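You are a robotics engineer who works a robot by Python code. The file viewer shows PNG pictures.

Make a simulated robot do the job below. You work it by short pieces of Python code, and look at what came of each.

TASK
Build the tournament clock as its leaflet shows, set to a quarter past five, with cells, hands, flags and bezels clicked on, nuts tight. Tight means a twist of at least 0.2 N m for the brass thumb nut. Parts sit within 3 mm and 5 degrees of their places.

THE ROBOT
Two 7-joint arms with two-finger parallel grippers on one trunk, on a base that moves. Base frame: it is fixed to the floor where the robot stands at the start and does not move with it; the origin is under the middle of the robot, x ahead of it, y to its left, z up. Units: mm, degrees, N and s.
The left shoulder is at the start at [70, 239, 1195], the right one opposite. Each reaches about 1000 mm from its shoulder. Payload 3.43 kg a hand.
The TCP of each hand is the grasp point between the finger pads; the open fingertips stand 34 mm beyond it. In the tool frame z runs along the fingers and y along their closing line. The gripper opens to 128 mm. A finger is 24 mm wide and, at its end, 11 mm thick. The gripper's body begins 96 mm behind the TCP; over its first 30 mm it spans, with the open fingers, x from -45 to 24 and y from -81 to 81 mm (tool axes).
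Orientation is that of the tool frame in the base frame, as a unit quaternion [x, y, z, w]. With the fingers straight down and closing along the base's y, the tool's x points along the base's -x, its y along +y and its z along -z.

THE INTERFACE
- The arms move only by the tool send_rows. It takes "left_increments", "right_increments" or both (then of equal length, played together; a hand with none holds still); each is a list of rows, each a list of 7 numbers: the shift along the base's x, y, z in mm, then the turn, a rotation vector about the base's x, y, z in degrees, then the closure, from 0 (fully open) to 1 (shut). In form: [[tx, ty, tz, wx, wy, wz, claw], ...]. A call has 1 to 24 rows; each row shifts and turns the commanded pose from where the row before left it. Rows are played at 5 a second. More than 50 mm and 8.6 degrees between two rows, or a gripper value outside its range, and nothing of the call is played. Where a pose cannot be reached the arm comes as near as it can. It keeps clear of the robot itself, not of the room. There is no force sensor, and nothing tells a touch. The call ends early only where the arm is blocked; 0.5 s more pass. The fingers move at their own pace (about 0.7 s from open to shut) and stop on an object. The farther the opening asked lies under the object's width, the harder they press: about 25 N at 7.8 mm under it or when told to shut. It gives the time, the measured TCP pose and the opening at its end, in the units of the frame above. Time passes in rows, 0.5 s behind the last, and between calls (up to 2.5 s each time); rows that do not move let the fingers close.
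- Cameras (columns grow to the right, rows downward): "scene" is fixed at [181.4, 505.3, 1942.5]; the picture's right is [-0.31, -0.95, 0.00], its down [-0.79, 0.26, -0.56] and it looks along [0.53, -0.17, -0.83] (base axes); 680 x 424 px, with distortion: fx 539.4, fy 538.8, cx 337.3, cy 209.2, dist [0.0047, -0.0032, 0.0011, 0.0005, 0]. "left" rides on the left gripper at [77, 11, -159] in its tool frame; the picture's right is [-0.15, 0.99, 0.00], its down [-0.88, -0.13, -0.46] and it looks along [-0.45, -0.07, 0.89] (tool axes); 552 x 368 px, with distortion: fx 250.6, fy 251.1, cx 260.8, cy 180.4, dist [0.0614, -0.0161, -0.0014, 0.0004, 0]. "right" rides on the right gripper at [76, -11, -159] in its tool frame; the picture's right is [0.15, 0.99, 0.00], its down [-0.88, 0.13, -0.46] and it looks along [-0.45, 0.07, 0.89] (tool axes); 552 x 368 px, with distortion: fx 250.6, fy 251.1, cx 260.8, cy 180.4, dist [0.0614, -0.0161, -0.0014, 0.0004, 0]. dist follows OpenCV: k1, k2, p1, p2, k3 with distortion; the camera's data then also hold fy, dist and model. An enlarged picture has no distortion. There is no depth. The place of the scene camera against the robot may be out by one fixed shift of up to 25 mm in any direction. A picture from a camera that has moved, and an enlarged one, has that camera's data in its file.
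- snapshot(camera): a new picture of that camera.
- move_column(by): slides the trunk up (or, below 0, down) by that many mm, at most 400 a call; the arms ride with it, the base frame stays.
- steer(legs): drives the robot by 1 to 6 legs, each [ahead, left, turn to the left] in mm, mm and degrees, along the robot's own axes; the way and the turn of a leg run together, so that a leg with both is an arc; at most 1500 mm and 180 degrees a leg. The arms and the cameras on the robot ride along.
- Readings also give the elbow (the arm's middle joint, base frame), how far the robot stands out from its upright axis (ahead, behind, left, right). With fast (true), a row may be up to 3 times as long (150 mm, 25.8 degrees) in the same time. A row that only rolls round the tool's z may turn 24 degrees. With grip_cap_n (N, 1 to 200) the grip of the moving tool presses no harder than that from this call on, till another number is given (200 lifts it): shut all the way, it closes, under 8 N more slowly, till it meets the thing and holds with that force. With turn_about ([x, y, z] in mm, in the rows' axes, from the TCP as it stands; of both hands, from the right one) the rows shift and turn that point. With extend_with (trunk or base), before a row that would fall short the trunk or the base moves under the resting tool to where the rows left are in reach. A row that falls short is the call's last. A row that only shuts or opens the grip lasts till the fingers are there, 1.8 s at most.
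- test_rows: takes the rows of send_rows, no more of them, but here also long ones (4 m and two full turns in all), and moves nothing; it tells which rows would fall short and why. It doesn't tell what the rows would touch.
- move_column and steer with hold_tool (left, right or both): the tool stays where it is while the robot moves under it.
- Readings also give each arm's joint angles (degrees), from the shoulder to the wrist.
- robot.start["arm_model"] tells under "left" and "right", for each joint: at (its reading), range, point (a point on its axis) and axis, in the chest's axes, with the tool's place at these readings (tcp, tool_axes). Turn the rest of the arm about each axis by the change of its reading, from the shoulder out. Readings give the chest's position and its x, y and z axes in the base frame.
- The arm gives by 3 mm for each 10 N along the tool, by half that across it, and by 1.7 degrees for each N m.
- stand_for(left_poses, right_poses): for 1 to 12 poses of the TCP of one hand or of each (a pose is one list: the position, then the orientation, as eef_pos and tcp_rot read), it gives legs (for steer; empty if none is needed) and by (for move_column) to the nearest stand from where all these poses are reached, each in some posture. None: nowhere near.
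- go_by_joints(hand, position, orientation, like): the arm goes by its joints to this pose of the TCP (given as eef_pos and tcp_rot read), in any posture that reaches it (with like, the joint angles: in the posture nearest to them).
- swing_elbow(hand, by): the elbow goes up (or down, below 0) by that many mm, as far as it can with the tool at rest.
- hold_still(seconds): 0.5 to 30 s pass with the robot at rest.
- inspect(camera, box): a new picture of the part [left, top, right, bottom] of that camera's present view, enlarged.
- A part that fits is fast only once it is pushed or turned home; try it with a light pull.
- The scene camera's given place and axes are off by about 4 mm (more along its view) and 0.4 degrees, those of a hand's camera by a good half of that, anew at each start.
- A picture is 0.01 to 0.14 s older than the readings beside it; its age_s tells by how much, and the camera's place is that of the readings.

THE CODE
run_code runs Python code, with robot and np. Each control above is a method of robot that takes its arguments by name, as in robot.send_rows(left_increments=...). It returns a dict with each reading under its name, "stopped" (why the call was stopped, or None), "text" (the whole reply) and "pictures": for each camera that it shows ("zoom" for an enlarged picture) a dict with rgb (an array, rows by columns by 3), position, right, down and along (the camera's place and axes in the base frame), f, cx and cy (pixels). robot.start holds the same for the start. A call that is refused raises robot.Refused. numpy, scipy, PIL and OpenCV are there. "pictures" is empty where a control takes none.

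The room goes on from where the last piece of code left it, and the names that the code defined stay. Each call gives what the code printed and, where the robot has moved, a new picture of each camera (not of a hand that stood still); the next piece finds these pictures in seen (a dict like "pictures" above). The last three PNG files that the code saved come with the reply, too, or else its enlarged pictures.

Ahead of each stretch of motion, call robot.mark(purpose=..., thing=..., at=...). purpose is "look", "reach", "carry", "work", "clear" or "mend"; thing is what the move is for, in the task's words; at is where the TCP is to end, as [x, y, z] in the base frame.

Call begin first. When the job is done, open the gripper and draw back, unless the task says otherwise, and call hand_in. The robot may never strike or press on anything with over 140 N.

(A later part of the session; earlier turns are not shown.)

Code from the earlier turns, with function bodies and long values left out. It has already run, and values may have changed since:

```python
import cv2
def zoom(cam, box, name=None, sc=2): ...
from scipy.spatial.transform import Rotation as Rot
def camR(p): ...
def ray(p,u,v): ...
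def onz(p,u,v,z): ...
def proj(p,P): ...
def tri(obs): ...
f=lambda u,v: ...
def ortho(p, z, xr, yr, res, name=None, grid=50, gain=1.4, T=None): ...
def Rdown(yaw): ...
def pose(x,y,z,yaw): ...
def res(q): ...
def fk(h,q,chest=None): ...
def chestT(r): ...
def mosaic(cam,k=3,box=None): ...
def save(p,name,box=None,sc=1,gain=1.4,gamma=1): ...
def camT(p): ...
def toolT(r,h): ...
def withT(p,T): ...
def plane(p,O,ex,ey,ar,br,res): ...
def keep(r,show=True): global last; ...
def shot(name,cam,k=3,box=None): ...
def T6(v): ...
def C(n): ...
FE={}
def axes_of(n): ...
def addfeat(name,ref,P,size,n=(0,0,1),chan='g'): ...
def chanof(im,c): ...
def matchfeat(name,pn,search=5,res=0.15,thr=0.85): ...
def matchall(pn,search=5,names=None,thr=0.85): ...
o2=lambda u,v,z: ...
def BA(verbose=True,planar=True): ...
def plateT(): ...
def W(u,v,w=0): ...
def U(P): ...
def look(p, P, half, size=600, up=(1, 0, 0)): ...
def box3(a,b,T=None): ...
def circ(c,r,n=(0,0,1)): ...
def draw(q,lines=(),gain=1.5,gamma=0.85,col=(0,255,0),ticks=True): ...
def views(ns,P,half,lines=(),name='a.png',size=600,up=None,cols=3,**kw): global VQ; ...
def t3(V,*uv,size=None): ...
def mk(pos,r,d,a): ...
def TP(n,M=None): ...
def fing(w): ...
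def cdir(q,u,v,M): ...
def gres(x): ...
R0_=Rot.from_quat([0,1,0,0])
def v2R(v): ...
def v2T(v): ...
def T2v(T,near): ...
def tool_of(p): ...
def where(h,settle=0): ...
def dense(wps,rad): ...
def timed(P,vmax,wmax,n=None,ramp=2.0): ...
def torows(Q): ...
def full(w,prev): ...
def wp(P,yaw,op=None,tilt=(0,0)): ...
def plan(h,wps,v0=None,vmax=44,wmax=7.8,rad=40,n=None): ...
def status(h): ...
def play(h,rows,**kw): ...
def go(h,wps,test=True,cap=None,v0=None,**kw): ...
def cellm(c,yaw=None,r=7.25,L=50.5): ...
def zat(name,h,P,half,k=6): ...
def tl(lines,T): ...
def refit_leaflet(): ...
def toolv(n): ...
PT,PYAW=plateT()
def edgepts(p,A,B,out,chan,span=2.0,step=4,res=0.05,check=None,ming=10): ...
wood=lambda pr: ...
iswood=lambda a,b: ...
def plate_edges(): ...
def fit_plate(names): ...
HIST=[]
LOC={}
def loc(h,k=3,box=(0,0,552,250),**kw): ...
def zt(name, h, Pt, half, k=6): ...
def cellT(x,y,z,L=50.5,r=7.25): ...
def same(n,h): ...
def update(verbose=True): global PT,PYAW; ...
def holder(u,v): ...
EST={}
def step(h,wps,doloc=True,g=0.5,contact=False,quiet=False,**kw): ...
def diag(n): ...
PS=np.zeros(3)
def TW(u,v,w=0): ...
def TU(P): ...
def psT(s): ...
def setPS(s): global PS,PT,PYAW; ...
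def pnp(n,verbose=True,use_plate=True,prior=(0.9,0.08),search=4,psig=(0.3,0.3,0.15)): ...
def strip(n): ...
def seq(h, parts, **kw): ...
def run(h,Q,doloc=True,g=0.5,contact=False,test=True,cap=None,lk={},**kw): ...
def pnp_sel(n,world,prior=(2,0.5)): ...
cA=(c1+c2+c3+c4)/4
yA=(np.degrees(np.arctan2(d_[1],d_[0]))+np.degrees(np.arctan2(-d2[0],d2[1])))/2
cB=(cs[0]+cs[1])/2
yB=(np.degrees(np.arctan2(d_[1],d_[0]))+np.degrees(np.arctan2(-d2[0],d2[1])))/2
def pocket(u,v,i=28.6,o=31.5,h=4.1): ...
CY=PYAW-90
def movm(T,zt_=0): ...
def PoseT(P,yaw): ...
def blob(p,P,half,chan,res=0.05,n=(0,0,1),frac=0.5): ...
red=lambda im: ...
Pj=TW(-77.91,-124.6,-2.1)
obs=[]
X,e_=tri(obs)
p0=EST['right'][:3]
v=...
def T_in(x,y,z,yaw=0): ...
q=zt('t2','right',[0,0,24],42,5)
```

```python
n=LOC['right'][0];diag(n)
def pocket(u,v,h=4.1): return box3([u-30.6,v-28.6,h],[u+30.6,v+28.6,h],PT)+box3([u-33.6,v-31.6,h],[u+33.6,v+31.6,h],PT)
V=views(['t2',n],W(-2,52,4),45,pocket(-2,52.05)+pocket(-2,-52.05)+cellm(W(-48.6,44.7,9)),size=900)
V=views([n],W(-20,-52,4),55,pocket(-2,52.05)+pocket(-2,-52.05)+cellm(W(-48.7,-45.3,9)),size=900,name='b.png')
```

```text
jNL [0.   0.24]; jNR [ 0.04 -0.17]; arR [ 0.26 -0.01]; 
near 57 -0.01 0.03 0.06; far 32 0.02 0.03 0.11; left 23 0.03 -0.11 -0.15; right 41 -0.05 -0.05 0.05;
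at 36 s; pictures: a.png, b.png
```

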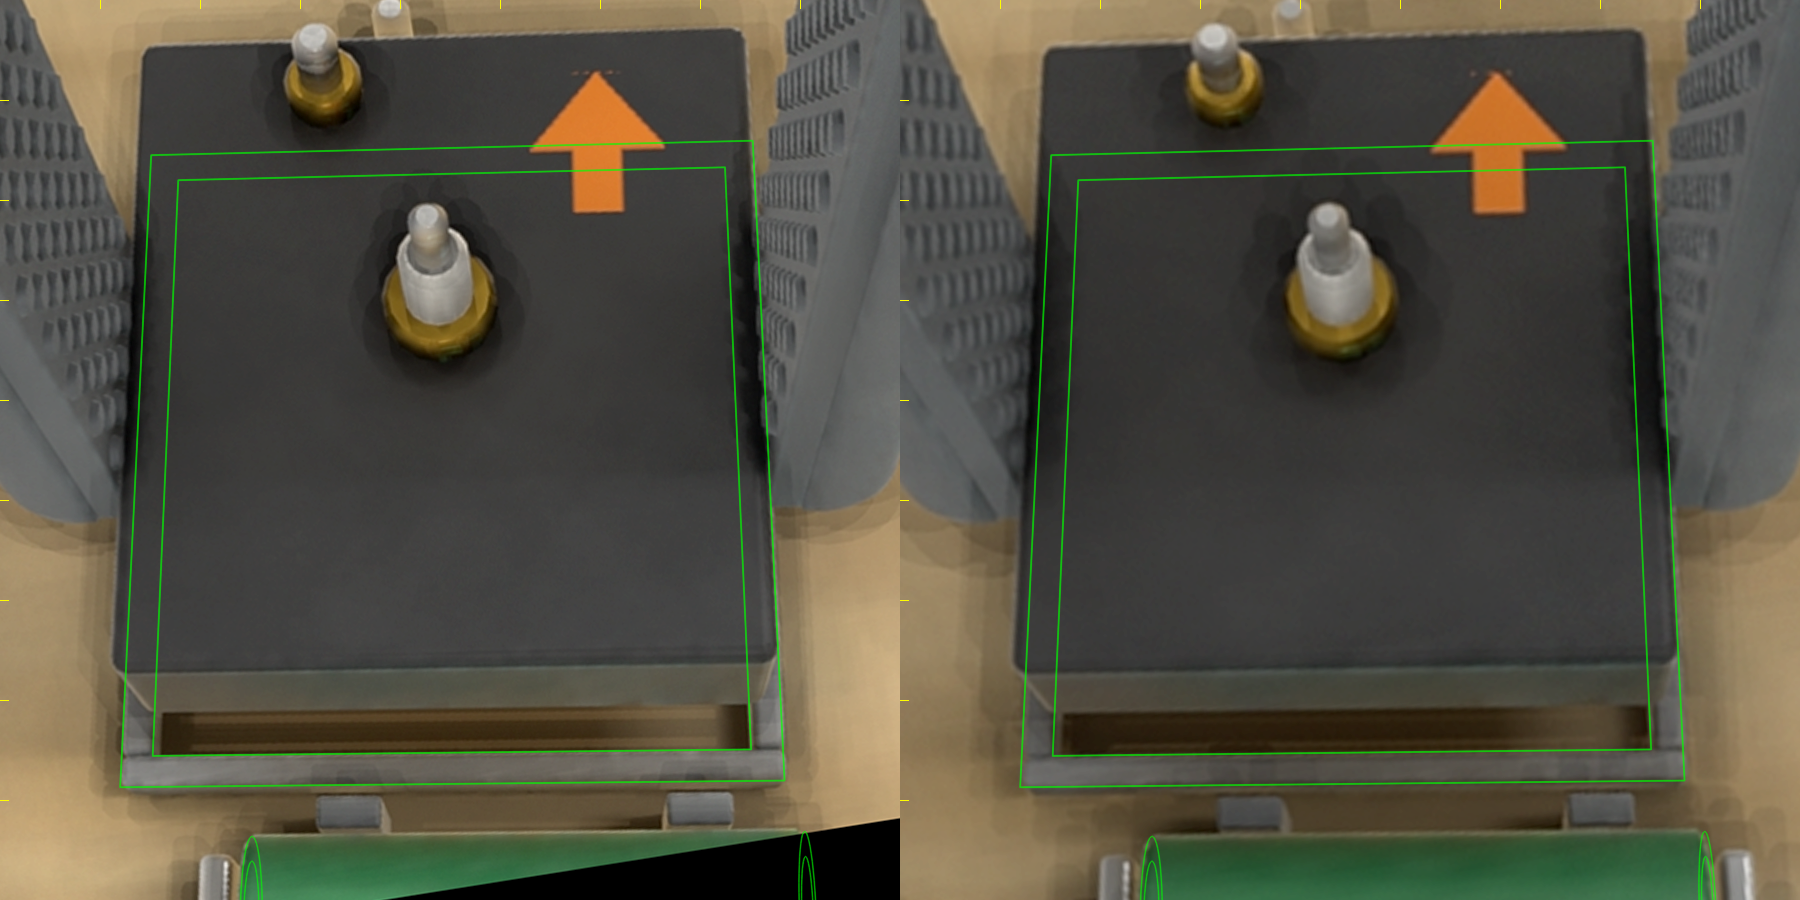

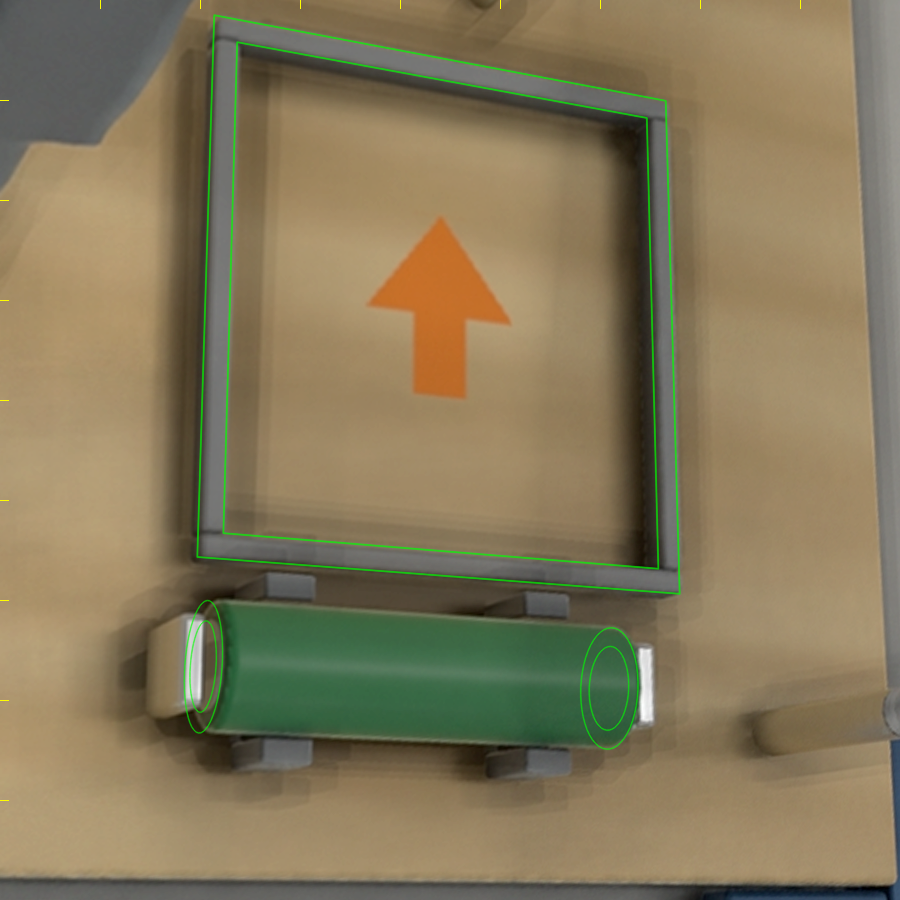

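```python
FE['arL']['gone']=True
v=seq('right',[([wp(W(-3.4,52.05,48),PYAW),wp(W(-3.4,52.05,39.3),PYAW)],dict(vmax=5,rad=2))],contact=True)
q=zt('t2','right',[0,0,24],42,5)
V=views([q],[0,0,24],42,movm(T_in(-1.45,0,23.9)),size=700,up=(-1,0,0),gain=2)
```

```text
right at [687.38 337.57 851.49   8.56   0.1   -0.19] plate [-2.21 53.01 40.55] open 55.1 elbow [768.9, 9.8, 1134.8] q [81.6, -23.4, -99.9, 81.7, -96.9, 82.4, -78.1]
r_13 pts 2 edge 92 fix [-0.71 -0.56 -0.27  0.15  0.01 -0.05] PS [-0.19 -0.41  0.08] res 0.49 tip sd (plate,world) [0.04 0.07 0.12 0.1  0.16 0.12]
r_13 tool [686.59 336.61 851.27   8.6    0.04  -0.05] plate [-3.09 52.53 40.33] yaw rel -0.12
6 rows; miss(plate axes) [ 0.26  0.13  1.03 -0.14  0.04 -0.05]
at 38 s; pictures: scene, right, a.png
```

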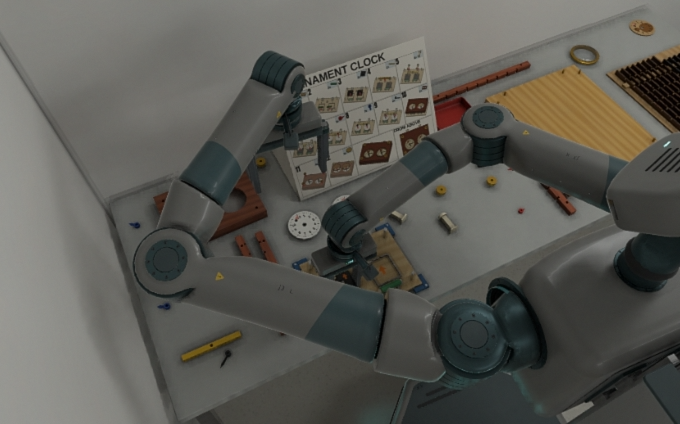

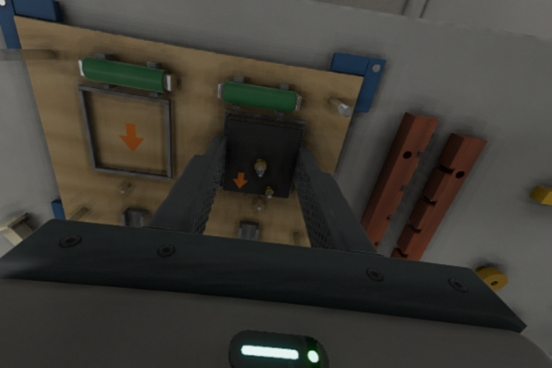

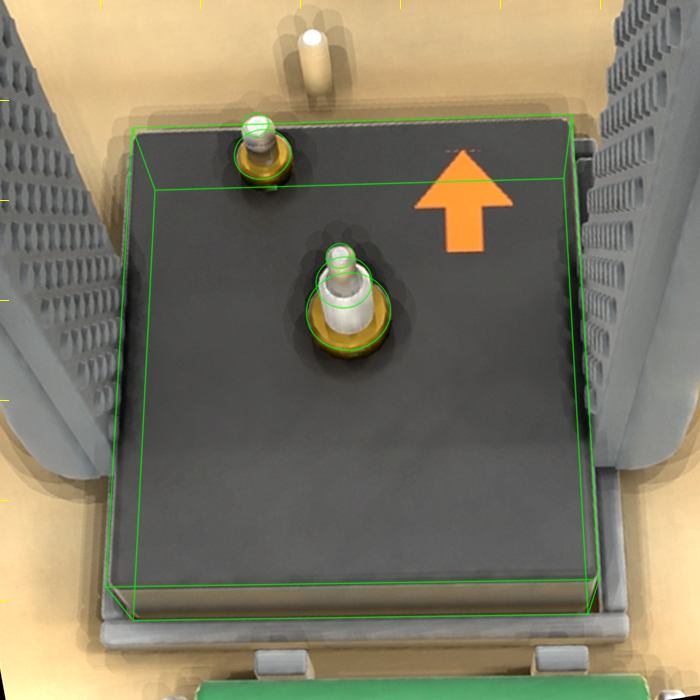

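```python
robot.mark(purpose="clear",thing="movement",at=list(W(-3.2,52.2,60)))
v=seq('right',[('grip',66)],doloc=False,contact=True)
robot.mark(purpose="reach",thing="movement",at=[947.2,-151.8,842])
p0=EST['right'][:3]
v=seq('right',[([wp([p0[0],p0[1],TW(0,0,120)[2]],PYAW,70),wp([946,-151.8,925],yB,72),wp([946,-151.8,842],yB,72)],dict(rad=40))])
zat('t','right',cB,45,4);same('t','right')
V=views(['t'],cB,50,movm(PoseT(cB+[0,0,.3],yB)),size=800,gain=2)
```

```text
right at [687.73 337.9  849.27   8.64   0.04  -0.04] plate [-1.76 53.64 38.33] open 66.0 elbow [767.1, 9.3, 1132.6] q [81.5, -23.5, -99.9, 81.6, -96.9, 82.4, -78.2]
1 rows; miss(plate axes) [ 1.59  1.23 -0.97 -0.11  0.04 -0.04]
right at [ 946.47 -151.81  842.34   -4.09    0.18   -0.02] plate [ 179.66 -469.67   31.4 ] open 71.2 elbow [770.6, -438.3, 1145.7] q [82.6, 39.8, -96.8, 99.4, -97.5, 79.4, -111.1]
r_14 pts 3 edge 0 fix [-0.81  0.16 -0.04  0.   -0.01 -0.09] PS [-0.19 -0.41  0.08] res 0.41 tip sd (plate,world) [1.28 0.56 0.3  0.17 0.08 0.3 ]
r_14 tool [ 946.65 -152.67  842.44   -4.01    0.12   -0.02] plate [ 179.71 -470.54   31.5 ] yaw rel -12.74
18 rows; miss(plate axes) [ 0.51 -0.96  0.44  0.31  0.12 -0.02]
at 43 s; pictures: scene, right, a.png
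```

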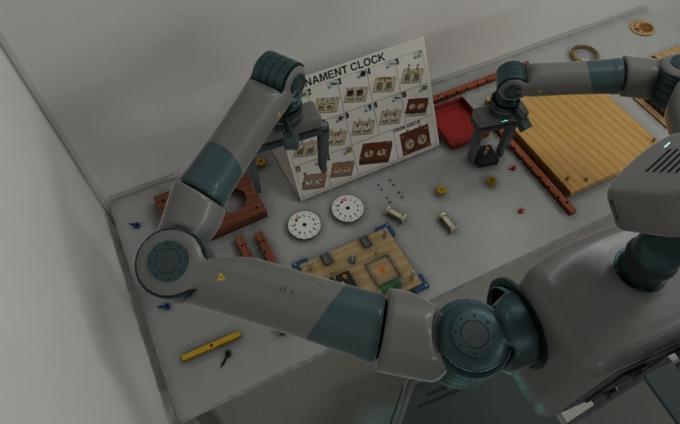

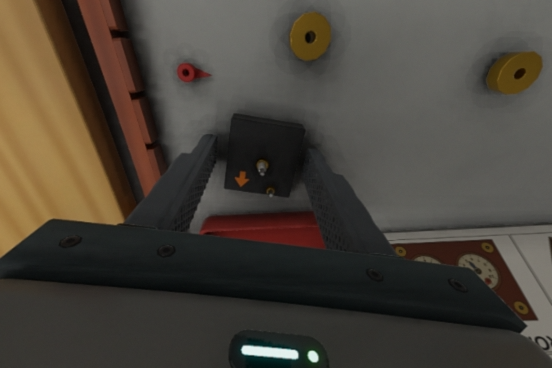

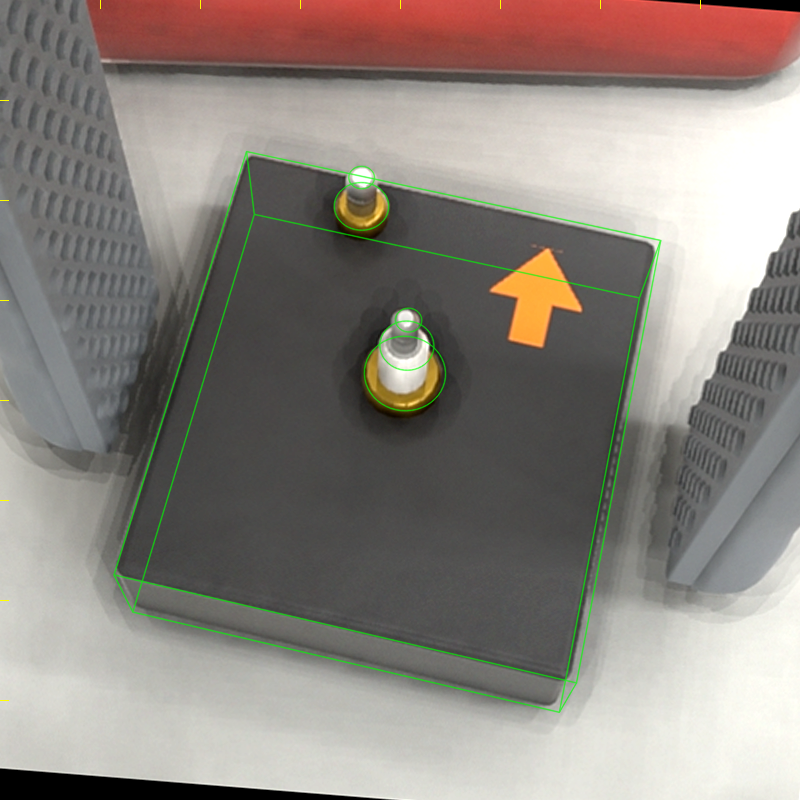

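```python
zat('F2a','right',[885,-212,805],20);same('F2a','right');zat('N1a','right',[865,-133,810],25);same('N1a','right');zat('N2a','right',[878,7,810],25);same('N2a','right')
views(['F2a','R1','S2'],[884,-207,805],18,size=600,up=(1,0,0),name='b.png')
views(['N2a','R1','L1'],[876,7,808],22,size=600,up=(1,0,0),name='c.png')
FE['mB']['gone']=True
v=seq('right',[('grip',0)],doloc=False,contact=True,cap=25)
robot.mark(purpose="carry",thing="movement",at=list(W(-2.5,-52.05,40)))
p0=EST['right'][:3]
v=seq('right',[([wp([p0[0],p0[1],TW(0,0,125)[2]],yB),wp(W(-2.7,-52.05,125),PYAW),wp(W(-2.7,-52.05,56),PYAW)],dict(rad=40))])
q=zt('t2','right',[0,0,24],42,5)
V=views([q],[0,0,24],42,movm(T_in(-0.6,0,24.7)),size=900,up=(-1,0,0),gain=2)
```

```text
right at [ 946.31 -153.05  841.45   -4.05    0.04    0.11] plate [ 179.31 -470.87   30.51] open 54.7 elbow [771.8, -440.2, 1146.9] q [82.5, 39.7, -96.7, 99.2, -97.5, 79.5, -111.2]
1 rows; miss(plate axes) [-0.14 -0.8  -0.77  0.12 -0.02  0.12]
right at [703.59 235.55 865.88   8.68   0.11  -0.03] plate [ -1.63 -49.94  54.94] open 54.7 elbow [811.6, -82.6, 1143.2] q [83.6, -9.5, -98.5, 100.9, -97.8, 83.8, -73.1]
r_15 pts 2 edge 114 fix [-0.4   0.06 -0.14 -0.02  0.06  0.  ] PS [-0.16 -0.14  0.09] res 0.45 tip sd (plate,world) [0.04 0.08 0.11 0.08 0.19 0.11]
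r_15 tool [703.69 235.35 866.05   8.7    0.17  -0.03] plate [ -1.59 -50.4   55.11] yaw rel -0.04
16 rows; miss(plate axes) [ 1.15  1.91 -0.89 -0.03  0.17 -0.03]
at 48 s; pictures: scene, right, b.png, c.png, a.png
```

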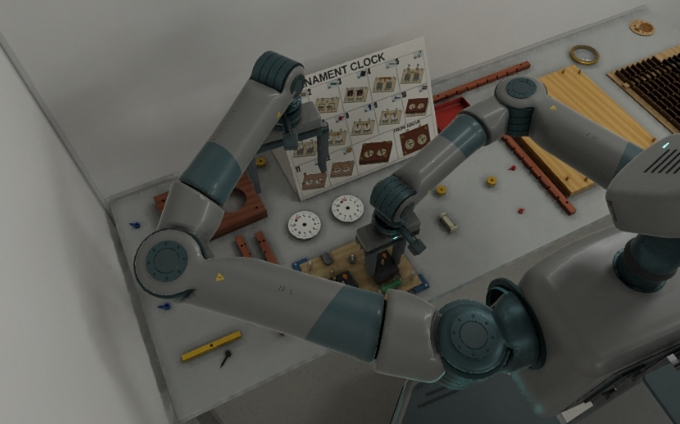

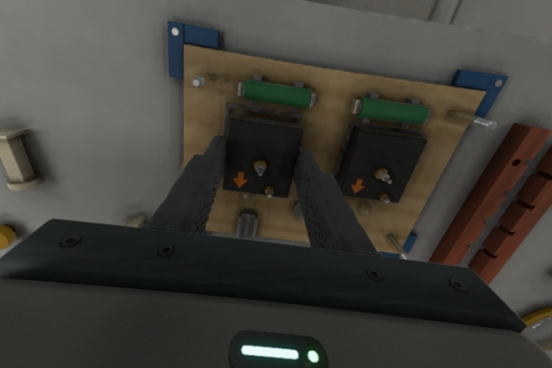

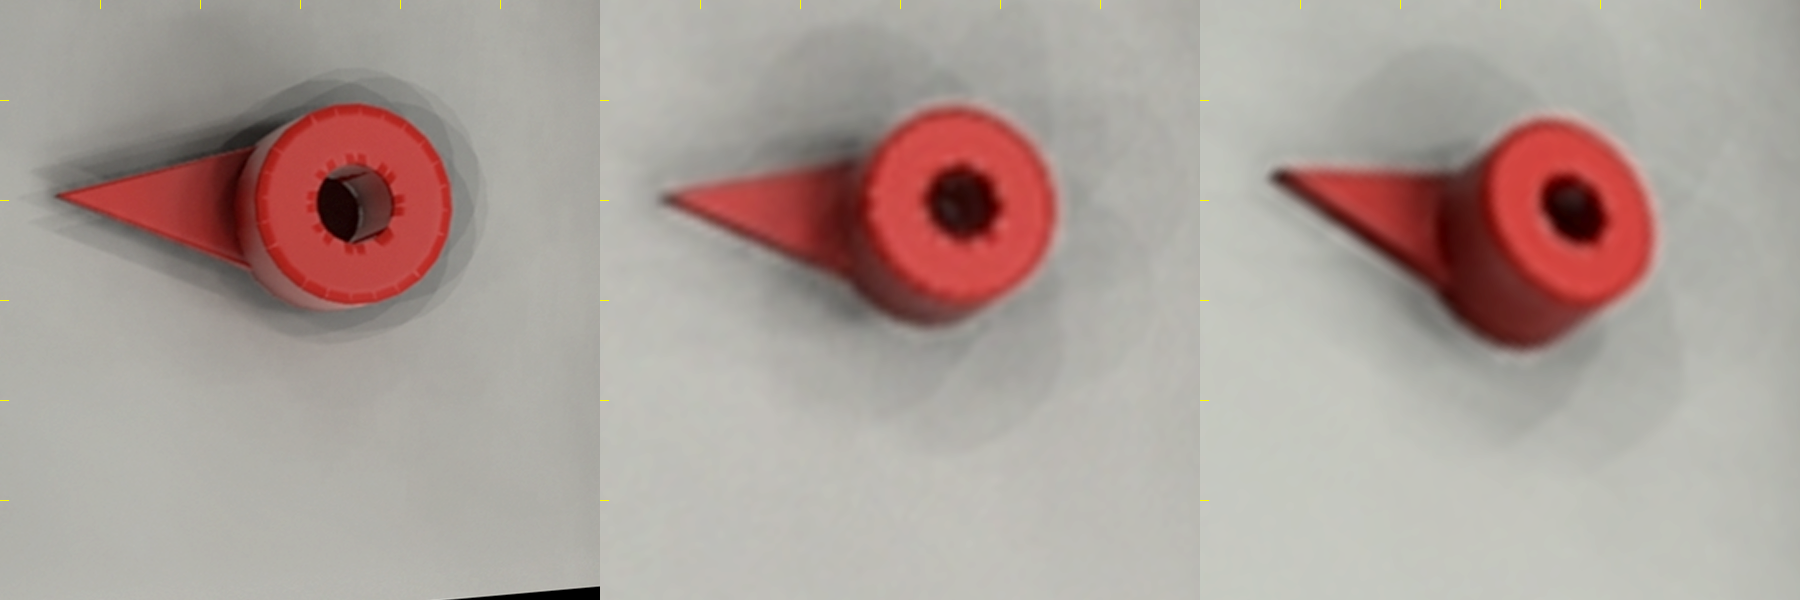

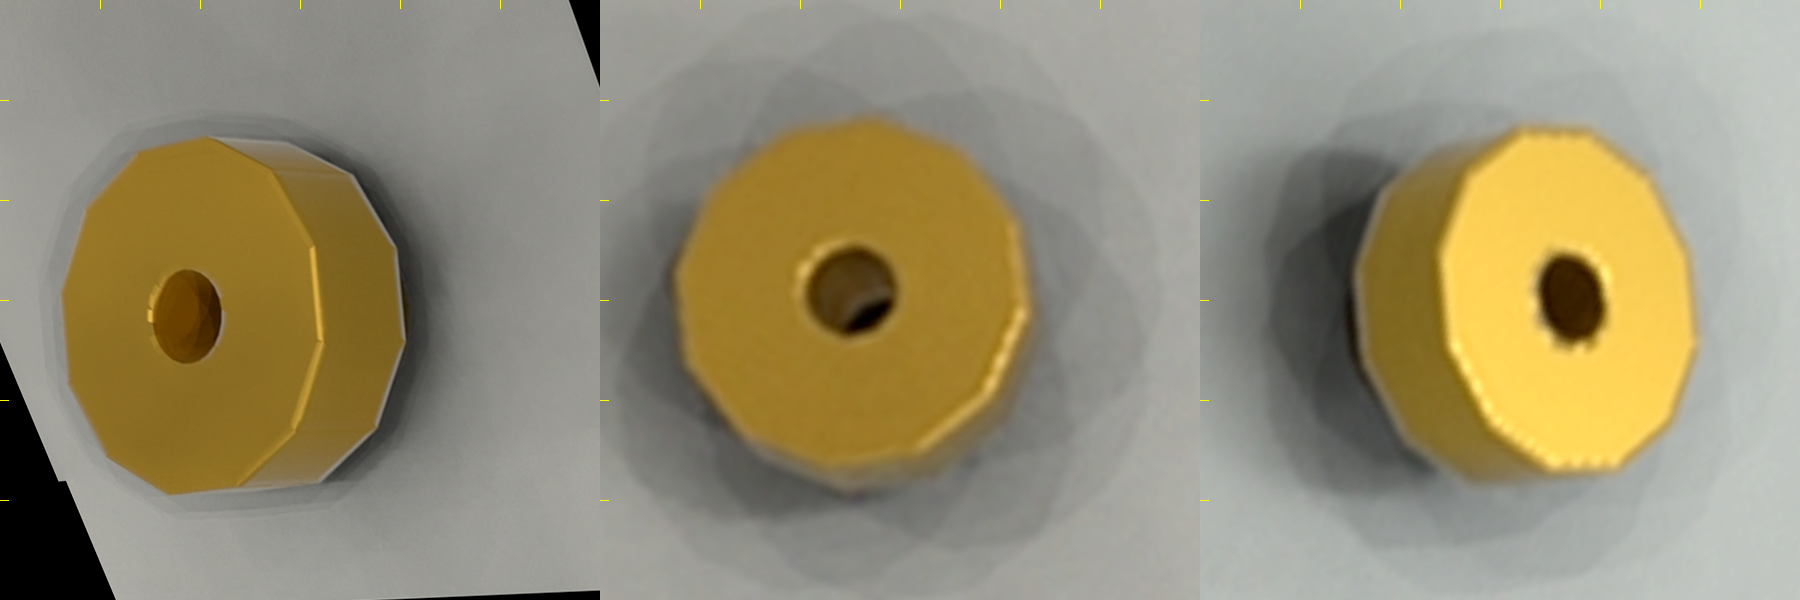

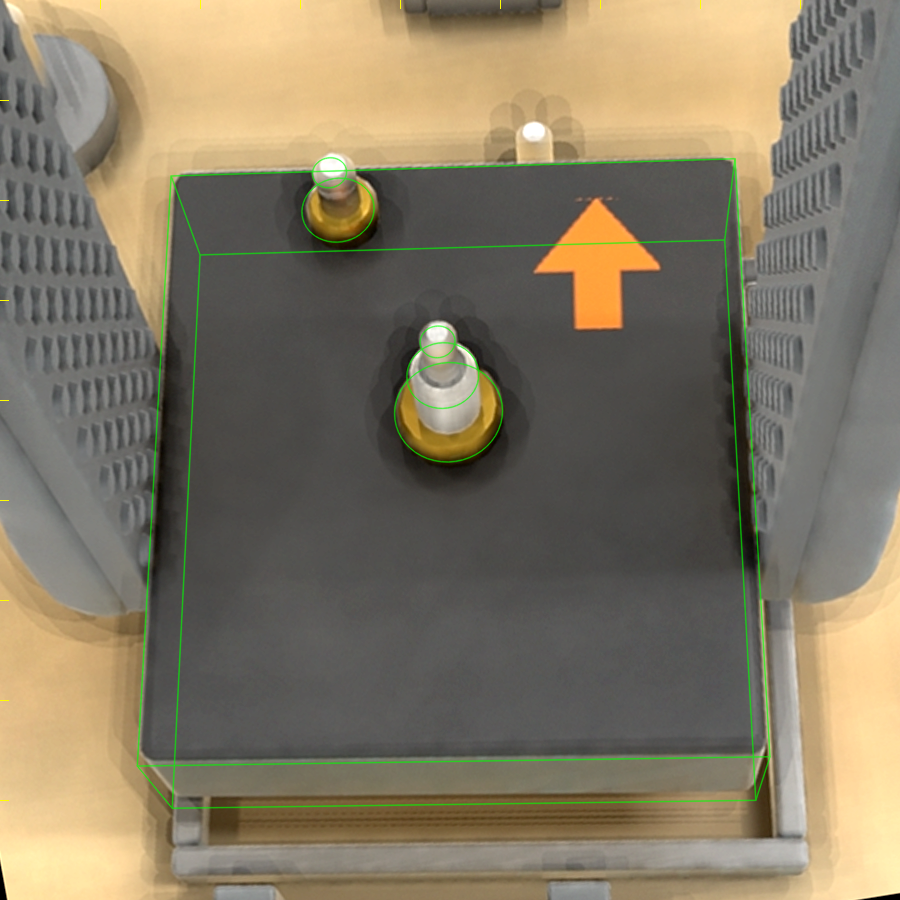

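```python
FE['arR']['gone']=True
EST['right']=HIST[-1][2][:6]+0.7*(HIST[-1][3]-HIST[-1][2][:6])
v=seq('right',[([wp(W(-3.1,-52.05,47),PYAW)],dict(vmax=5))])
```

```text
right at [701.29 234.14 857.76   8.66   0.08  -0.1 ] plate [ -4.14 -51.24  46.82] open 54.7 elbow [811.3, -83.2, 1138.6] q [83.0, -9.5, -99.2, 101.0, -98.5, 83.4, -72.9]
r_16 pts 2 edge 95 fix [ 0.18  0.71 -0.12 -0.05  0.02 -0.03] PS [-0.2  -0.04  0.1 ] res 0.35 tip sd (plate,world) [0.04 0.09 0.17 0.07 0.17 0.17]
r_16 tool [701.91 234.59 858.26   8.7    0.1   -0.15] plate [ -3.45 -50.99  47.32] yaw rel -0.06
4 rows; miss(plate axes) [-0.37  1.16  0.32 -0.05  0.1  -0.15]
at 49 s; pictures: scene, right, 588_zoom.png, 589_zoom.png, 590_zoom.png
```

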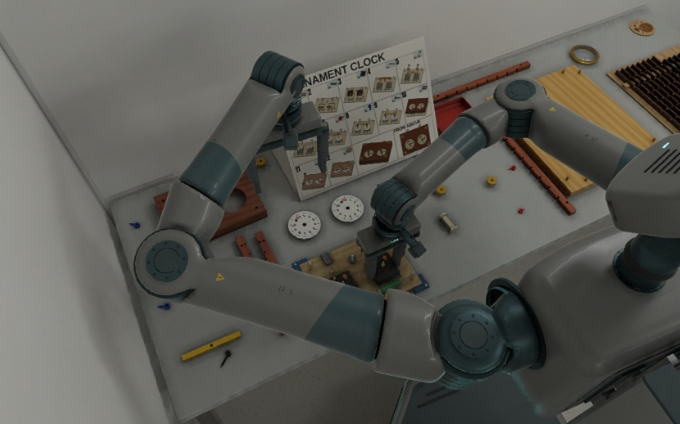

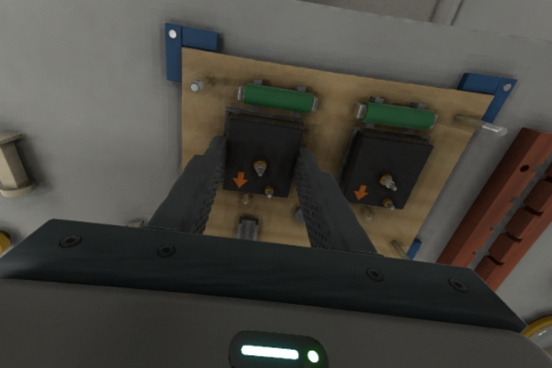

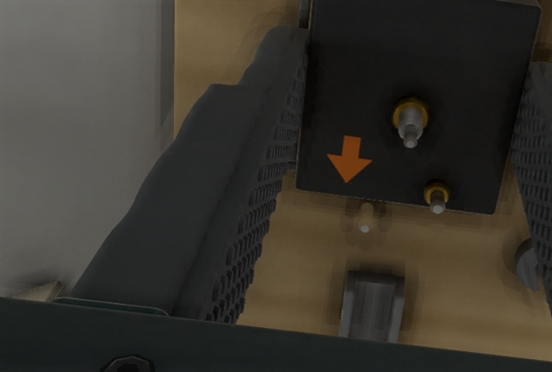

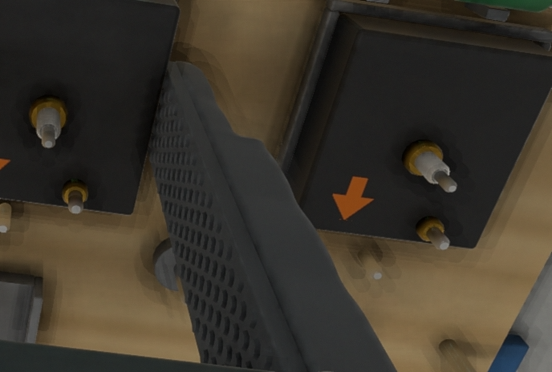

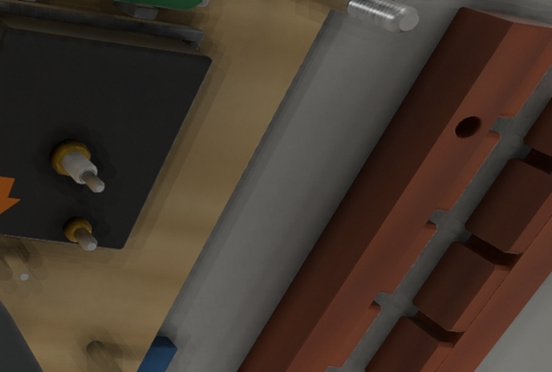

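```python
EST['right']=HIST[-1][2][:6]+0.85*(HIST[-1][3]-HIST[-1][2][:6])
v=seq('right',[([wp(W(-3.1,-52.05,46),PYAW)],dict(n=1)),([wp(W(-3.1,-52.05,39.5),PYAW)],dict(n=3))],contact=True)
q=zt('t2','right',[0,0,24],42,5)
V=views([q],[0,0,24],42,movm(T_in(-1.1,0,24.2)),size=700,up=(-1,0,0),gain=2)
```

```text
right at [702.16 233.1  851.48   8.71   0.15  -0.1 ] plate [ -3.43 -52.5   40.54] open 54.7 elbow [812.1, -85.5, 1133.3] q [82.5, -9.4, -99.7, 100.8, -99.1, 83.0, -73.1]
r_17 pts 2 edge 93 fix [ 0.04  0.39  0.01 -0.04 -0.01  0.01] PS [-0.2   0.02  0.11] res 0.32 tip sd (plate,world) [0.04 0.08 0.16 0.07 0.16 0.16]
r_17 tool [702.58 233.25 851.7    8.69   0.16  -0.13] plate [ -2.98 -52.47  40.76] yaw rel -0.06
4 rows; miss(plate axes) [ 0.12 -0.37  1.26 -0.06  0.16 -0.13]
at 50 s; pictures: scene, right, a.png
```

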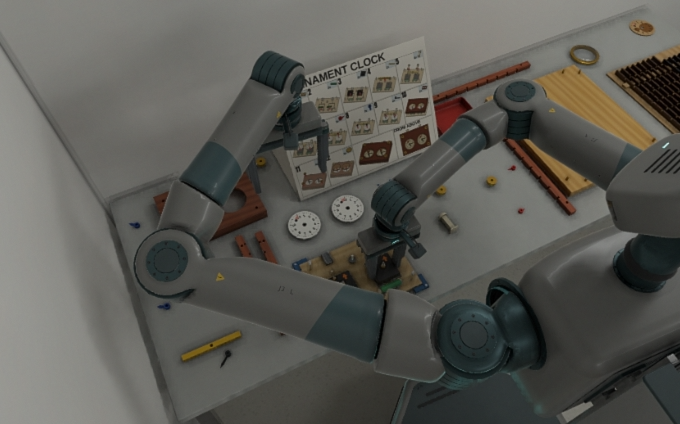

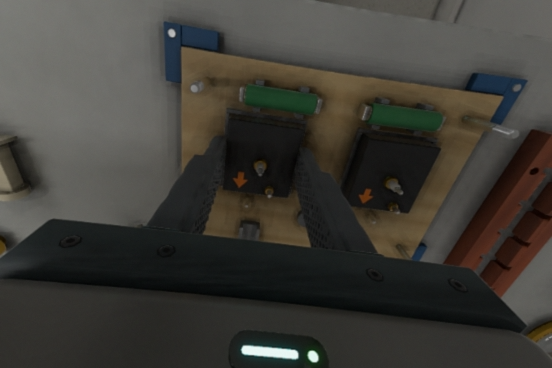

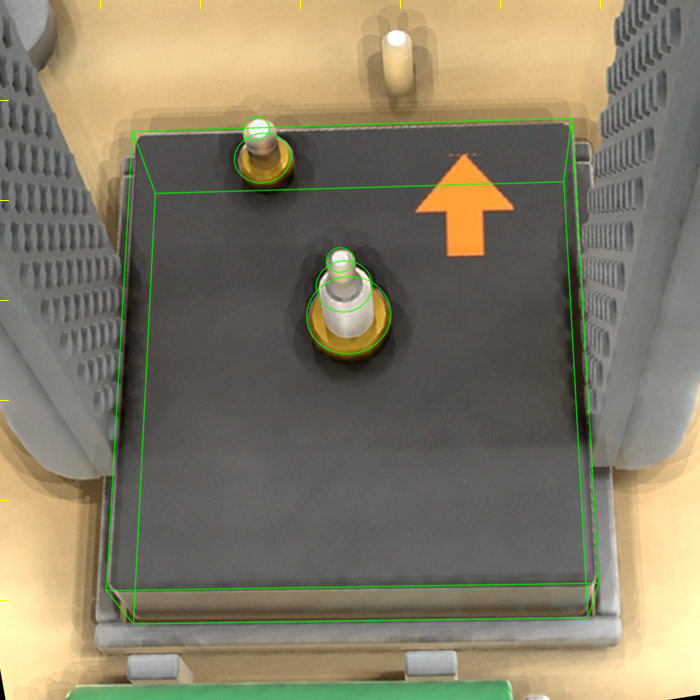

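```python
PSn={}
PT_save=PS.copy();setPS([0,0,0])
V1=views(['L1z','R1z','r_3','S1p'],W(82,53,6),26,size=620,cols=2,gain=1.8)
V2=views(['L1z','R1z','r_3','r_8'],W(52,0,10),20,size=560,cols=2,name='b.png',gain=1.8)
V3=views(['R1','R2','L1','S2'],[787,37,810],40,size=620,cols=2,name='c.png',up=(1,0,0),gain=1.5)
setPS(PT_save)
```

```text
at 50 s; pictures: a.png, b.png, c.png
```

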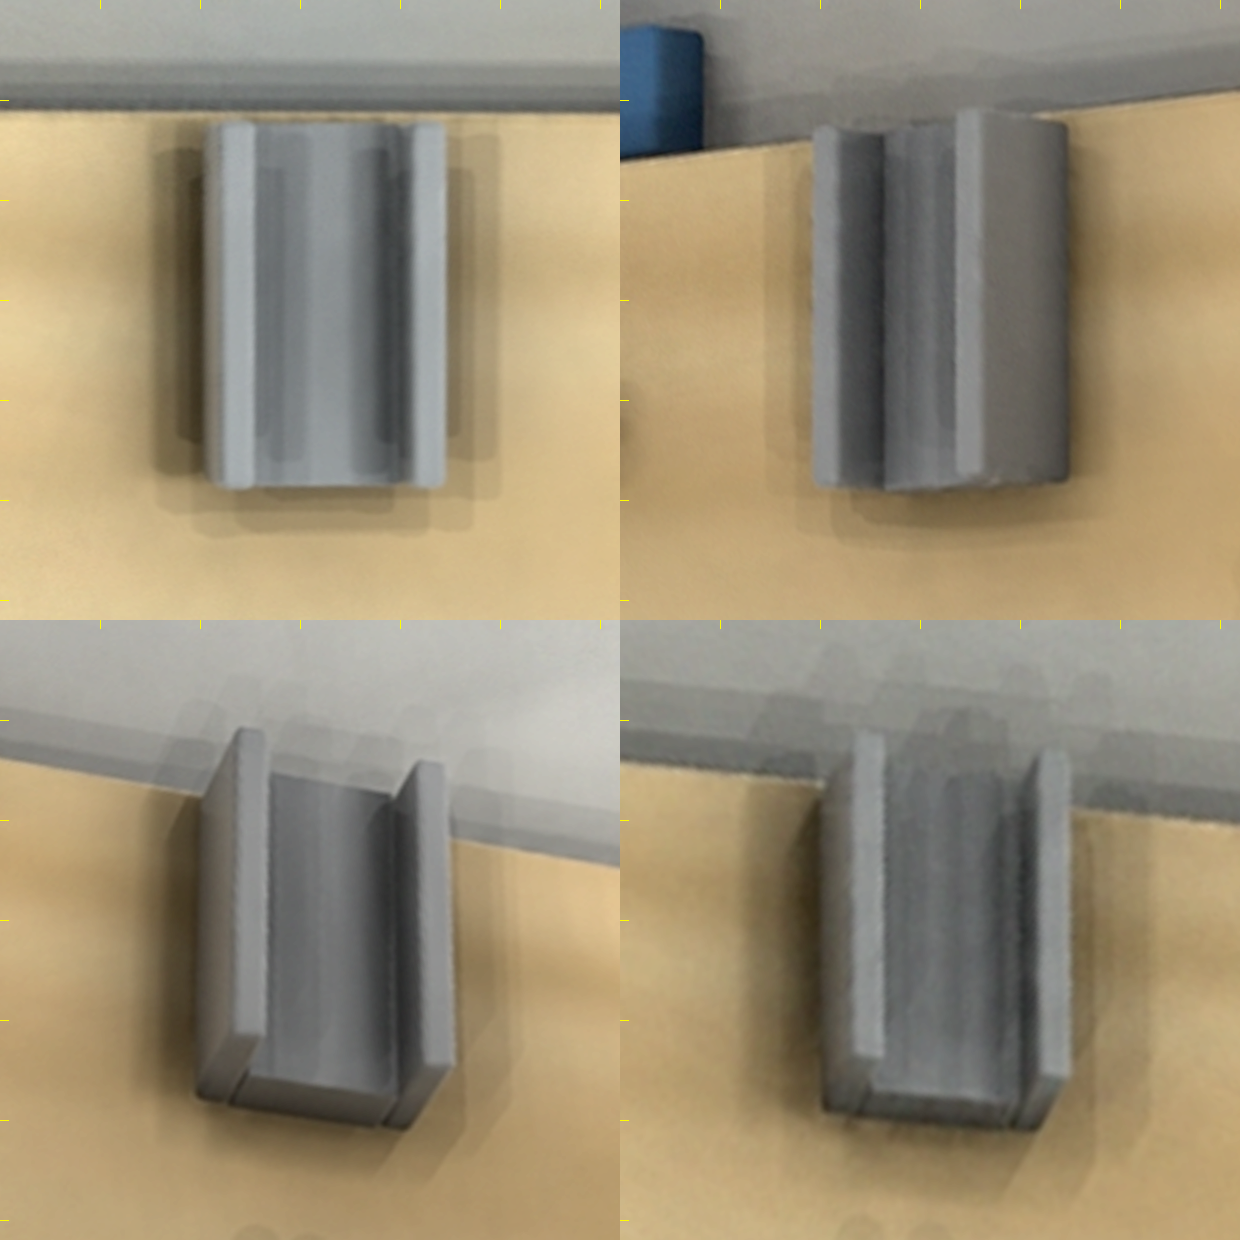

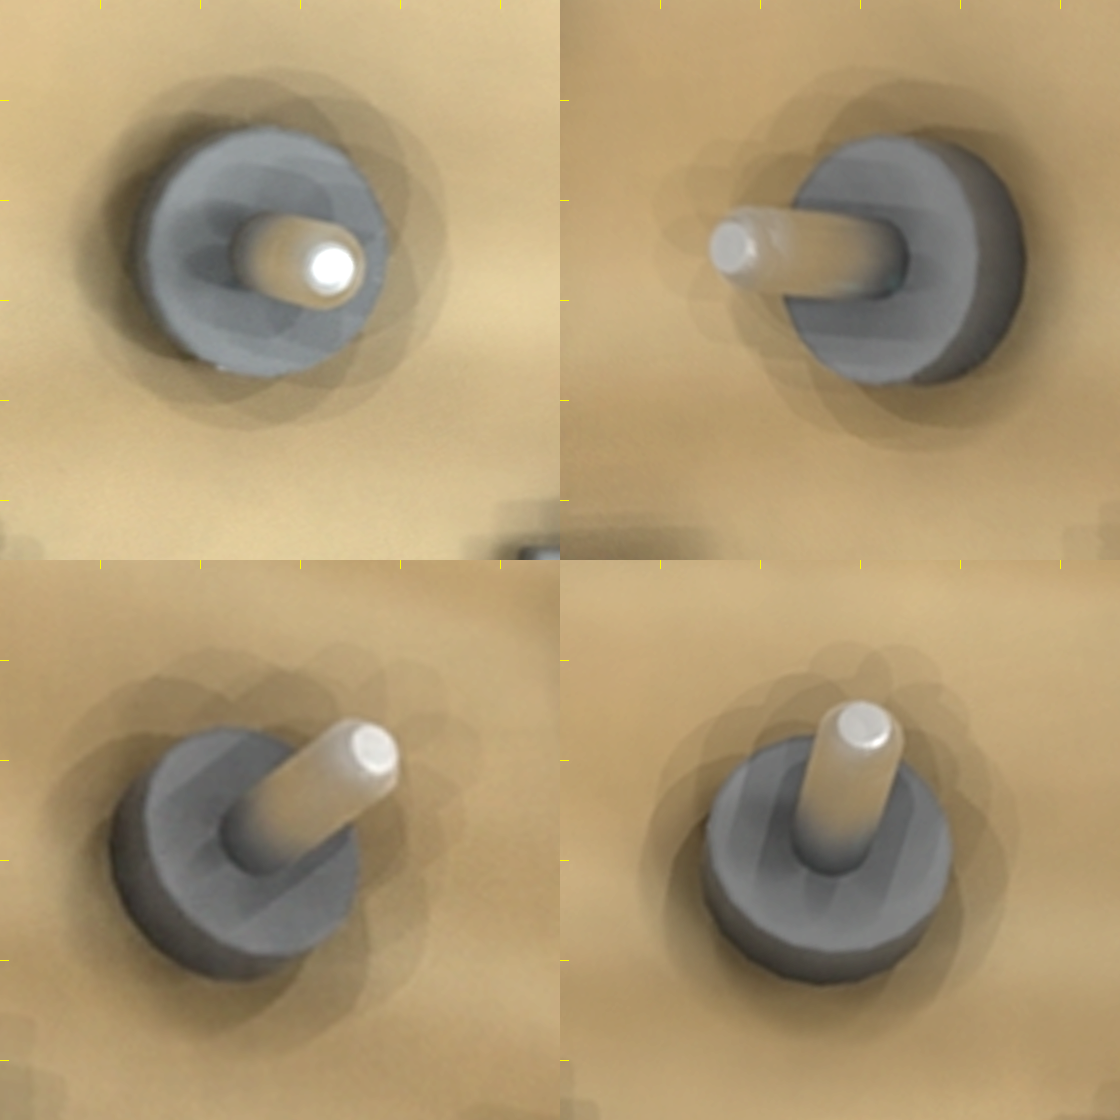

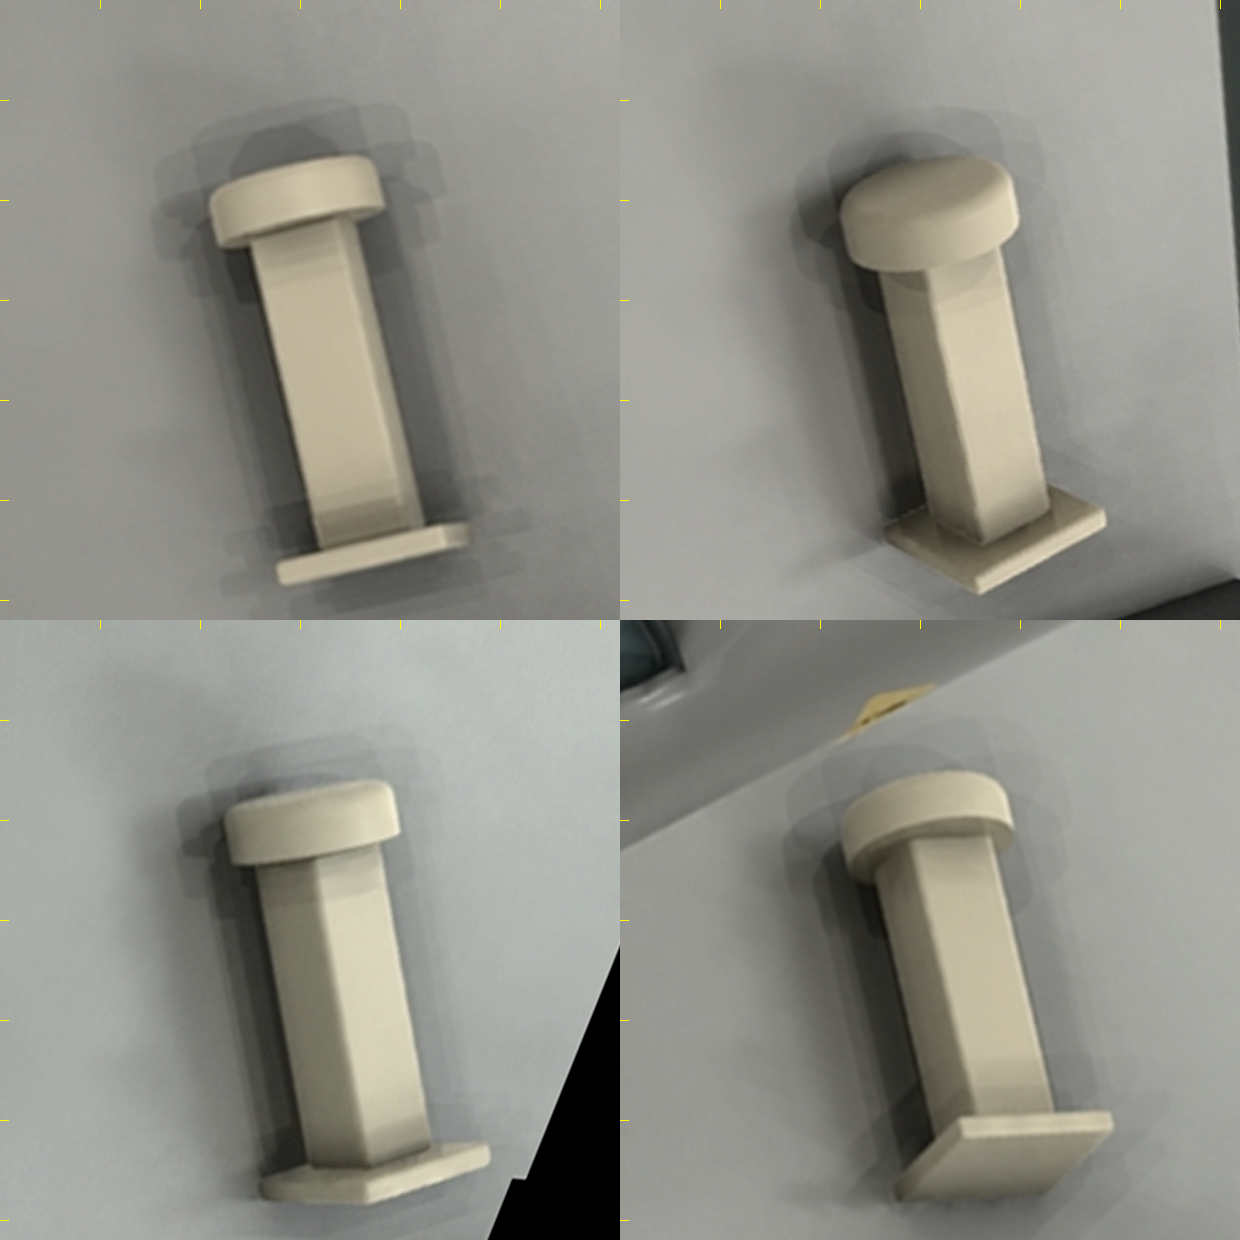

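```python
setPS([0,0,0])
print('channel wall tops: left far,left near,right far,right near; floor near-left, near-right')
t3(V1,(238,124),(825,127),(249,729),(868,734));t3(V1,(238,489),(825,488),(249,1036),(868,1057));t3(V1,(430,124),(968,108),(432,762),(1055,751));t3(V1,(430,489),(970,477),(438,1066),(1057,1079))
t3(V1,(398,486),None,(398,1093),(1020,1098))
print('pivot tip, collar top')
t3(V2,(332,268),(731,247),(375,748),(864,725));t3(V2,(268,251),(880,259),(252,842),(829,845))
print('plunger foot top corners (left,right), stem top at foot (left,right), stem top at head (left,right)')
f1=t3(V3,(281,573),(979,586),(367,1192),(961,1128));f2=t3(V3,(446,537),(1105,517),(489,1154),(1113,1121))
t3(V3,(318,549),(982,541),(368,1166),None);t3(V3,(406,531),(1049,511),(431,1146),None)
s1=t3(V3,(250,238),None,(316,856),(910,837));s2=t3(V3,(337,221),None,(381,843),(992,836))
t3(V3,None,(884,533),(261,1191),(895,1193))
setPS(PT_save)
V4=views(['L1z','R2','R3','S1p'],[842,152,810],40,size=620,cols=2,name='a.png',up=(1,0,0),gain=1.5)
shot('S3','scene',6,[170,310,283,380])
V5=views(['L0f','S3','r_12'],[645,648,805],78,size=640,cols=3,name='b.png',up=(1,0,0),gain=1.3)
```

```text
channel wall tops: left far,left near,right far,right near; floor near-left, near-right
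plate [97.36 59.83 11.46] world [785.   359.37 822.4 ] err [0.08 0.19 0.3  0.43]
plate [67.11 59.73 11.62] world [755.11 354.72 822.56] err [0.14 0.07 0.21 0.3 ]
plate [97.45 43.68 11.59] world [787.52 343.42 822.54] err [0.03 0.29 0.1  0.36]
plate [67.06 43.68 11.49] world [757.47 338.85 822.43] err [0.09 0.08 0.37 0.51]
plate [67.19 45.52  6.38] world [757.32 340.68 817.32] err [0.08 0.16 0.22]
pivot tip, collar top
plate [53.81 -0.14 22.98] world [750.96 293.53 833.92] err [0.22 0.21 0.04 0.4 ]
plate [53.77 -0.1   5.58] world [750.91 293.56 816.52] err [0.15 0.1  0.12 0.32]
plunger foot top corners (left,right), stem top at foot (left,right), stem top at head (left,right)
plate [  17.71 -253.09   11.53] world [753.31  38.04 822.48] err [0.21 0.14 0.12 0.23]
plate [  19.24 -274.5    11.41] world [758.04  17.09 822.35] err [0.08 0.14 0.06 0.19]
plate [  20.45 -257.41    7.02] world [756.67  34.17 817.96] err [0.28 0.31 0.14]
plate [  20.95 -268.68    6.88] world [758.86  23.1  817.82] err [0.15 0.17 0.27]
plate [  60.49 -254.53    7.09] world [795.82  43.04 818.04] err [0.12 0.29 0.33]
plate [  60.93 -265.99    7.06] world [797.98  31.78 818.  ] err [0.07 0.1  0.09]
plate [  17.69 -253.1   -10.04] world [753.29  38.02 800.9 ] err [0.26 0.25 0.02]
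at 50 s; pictures: a.png, b.png
```

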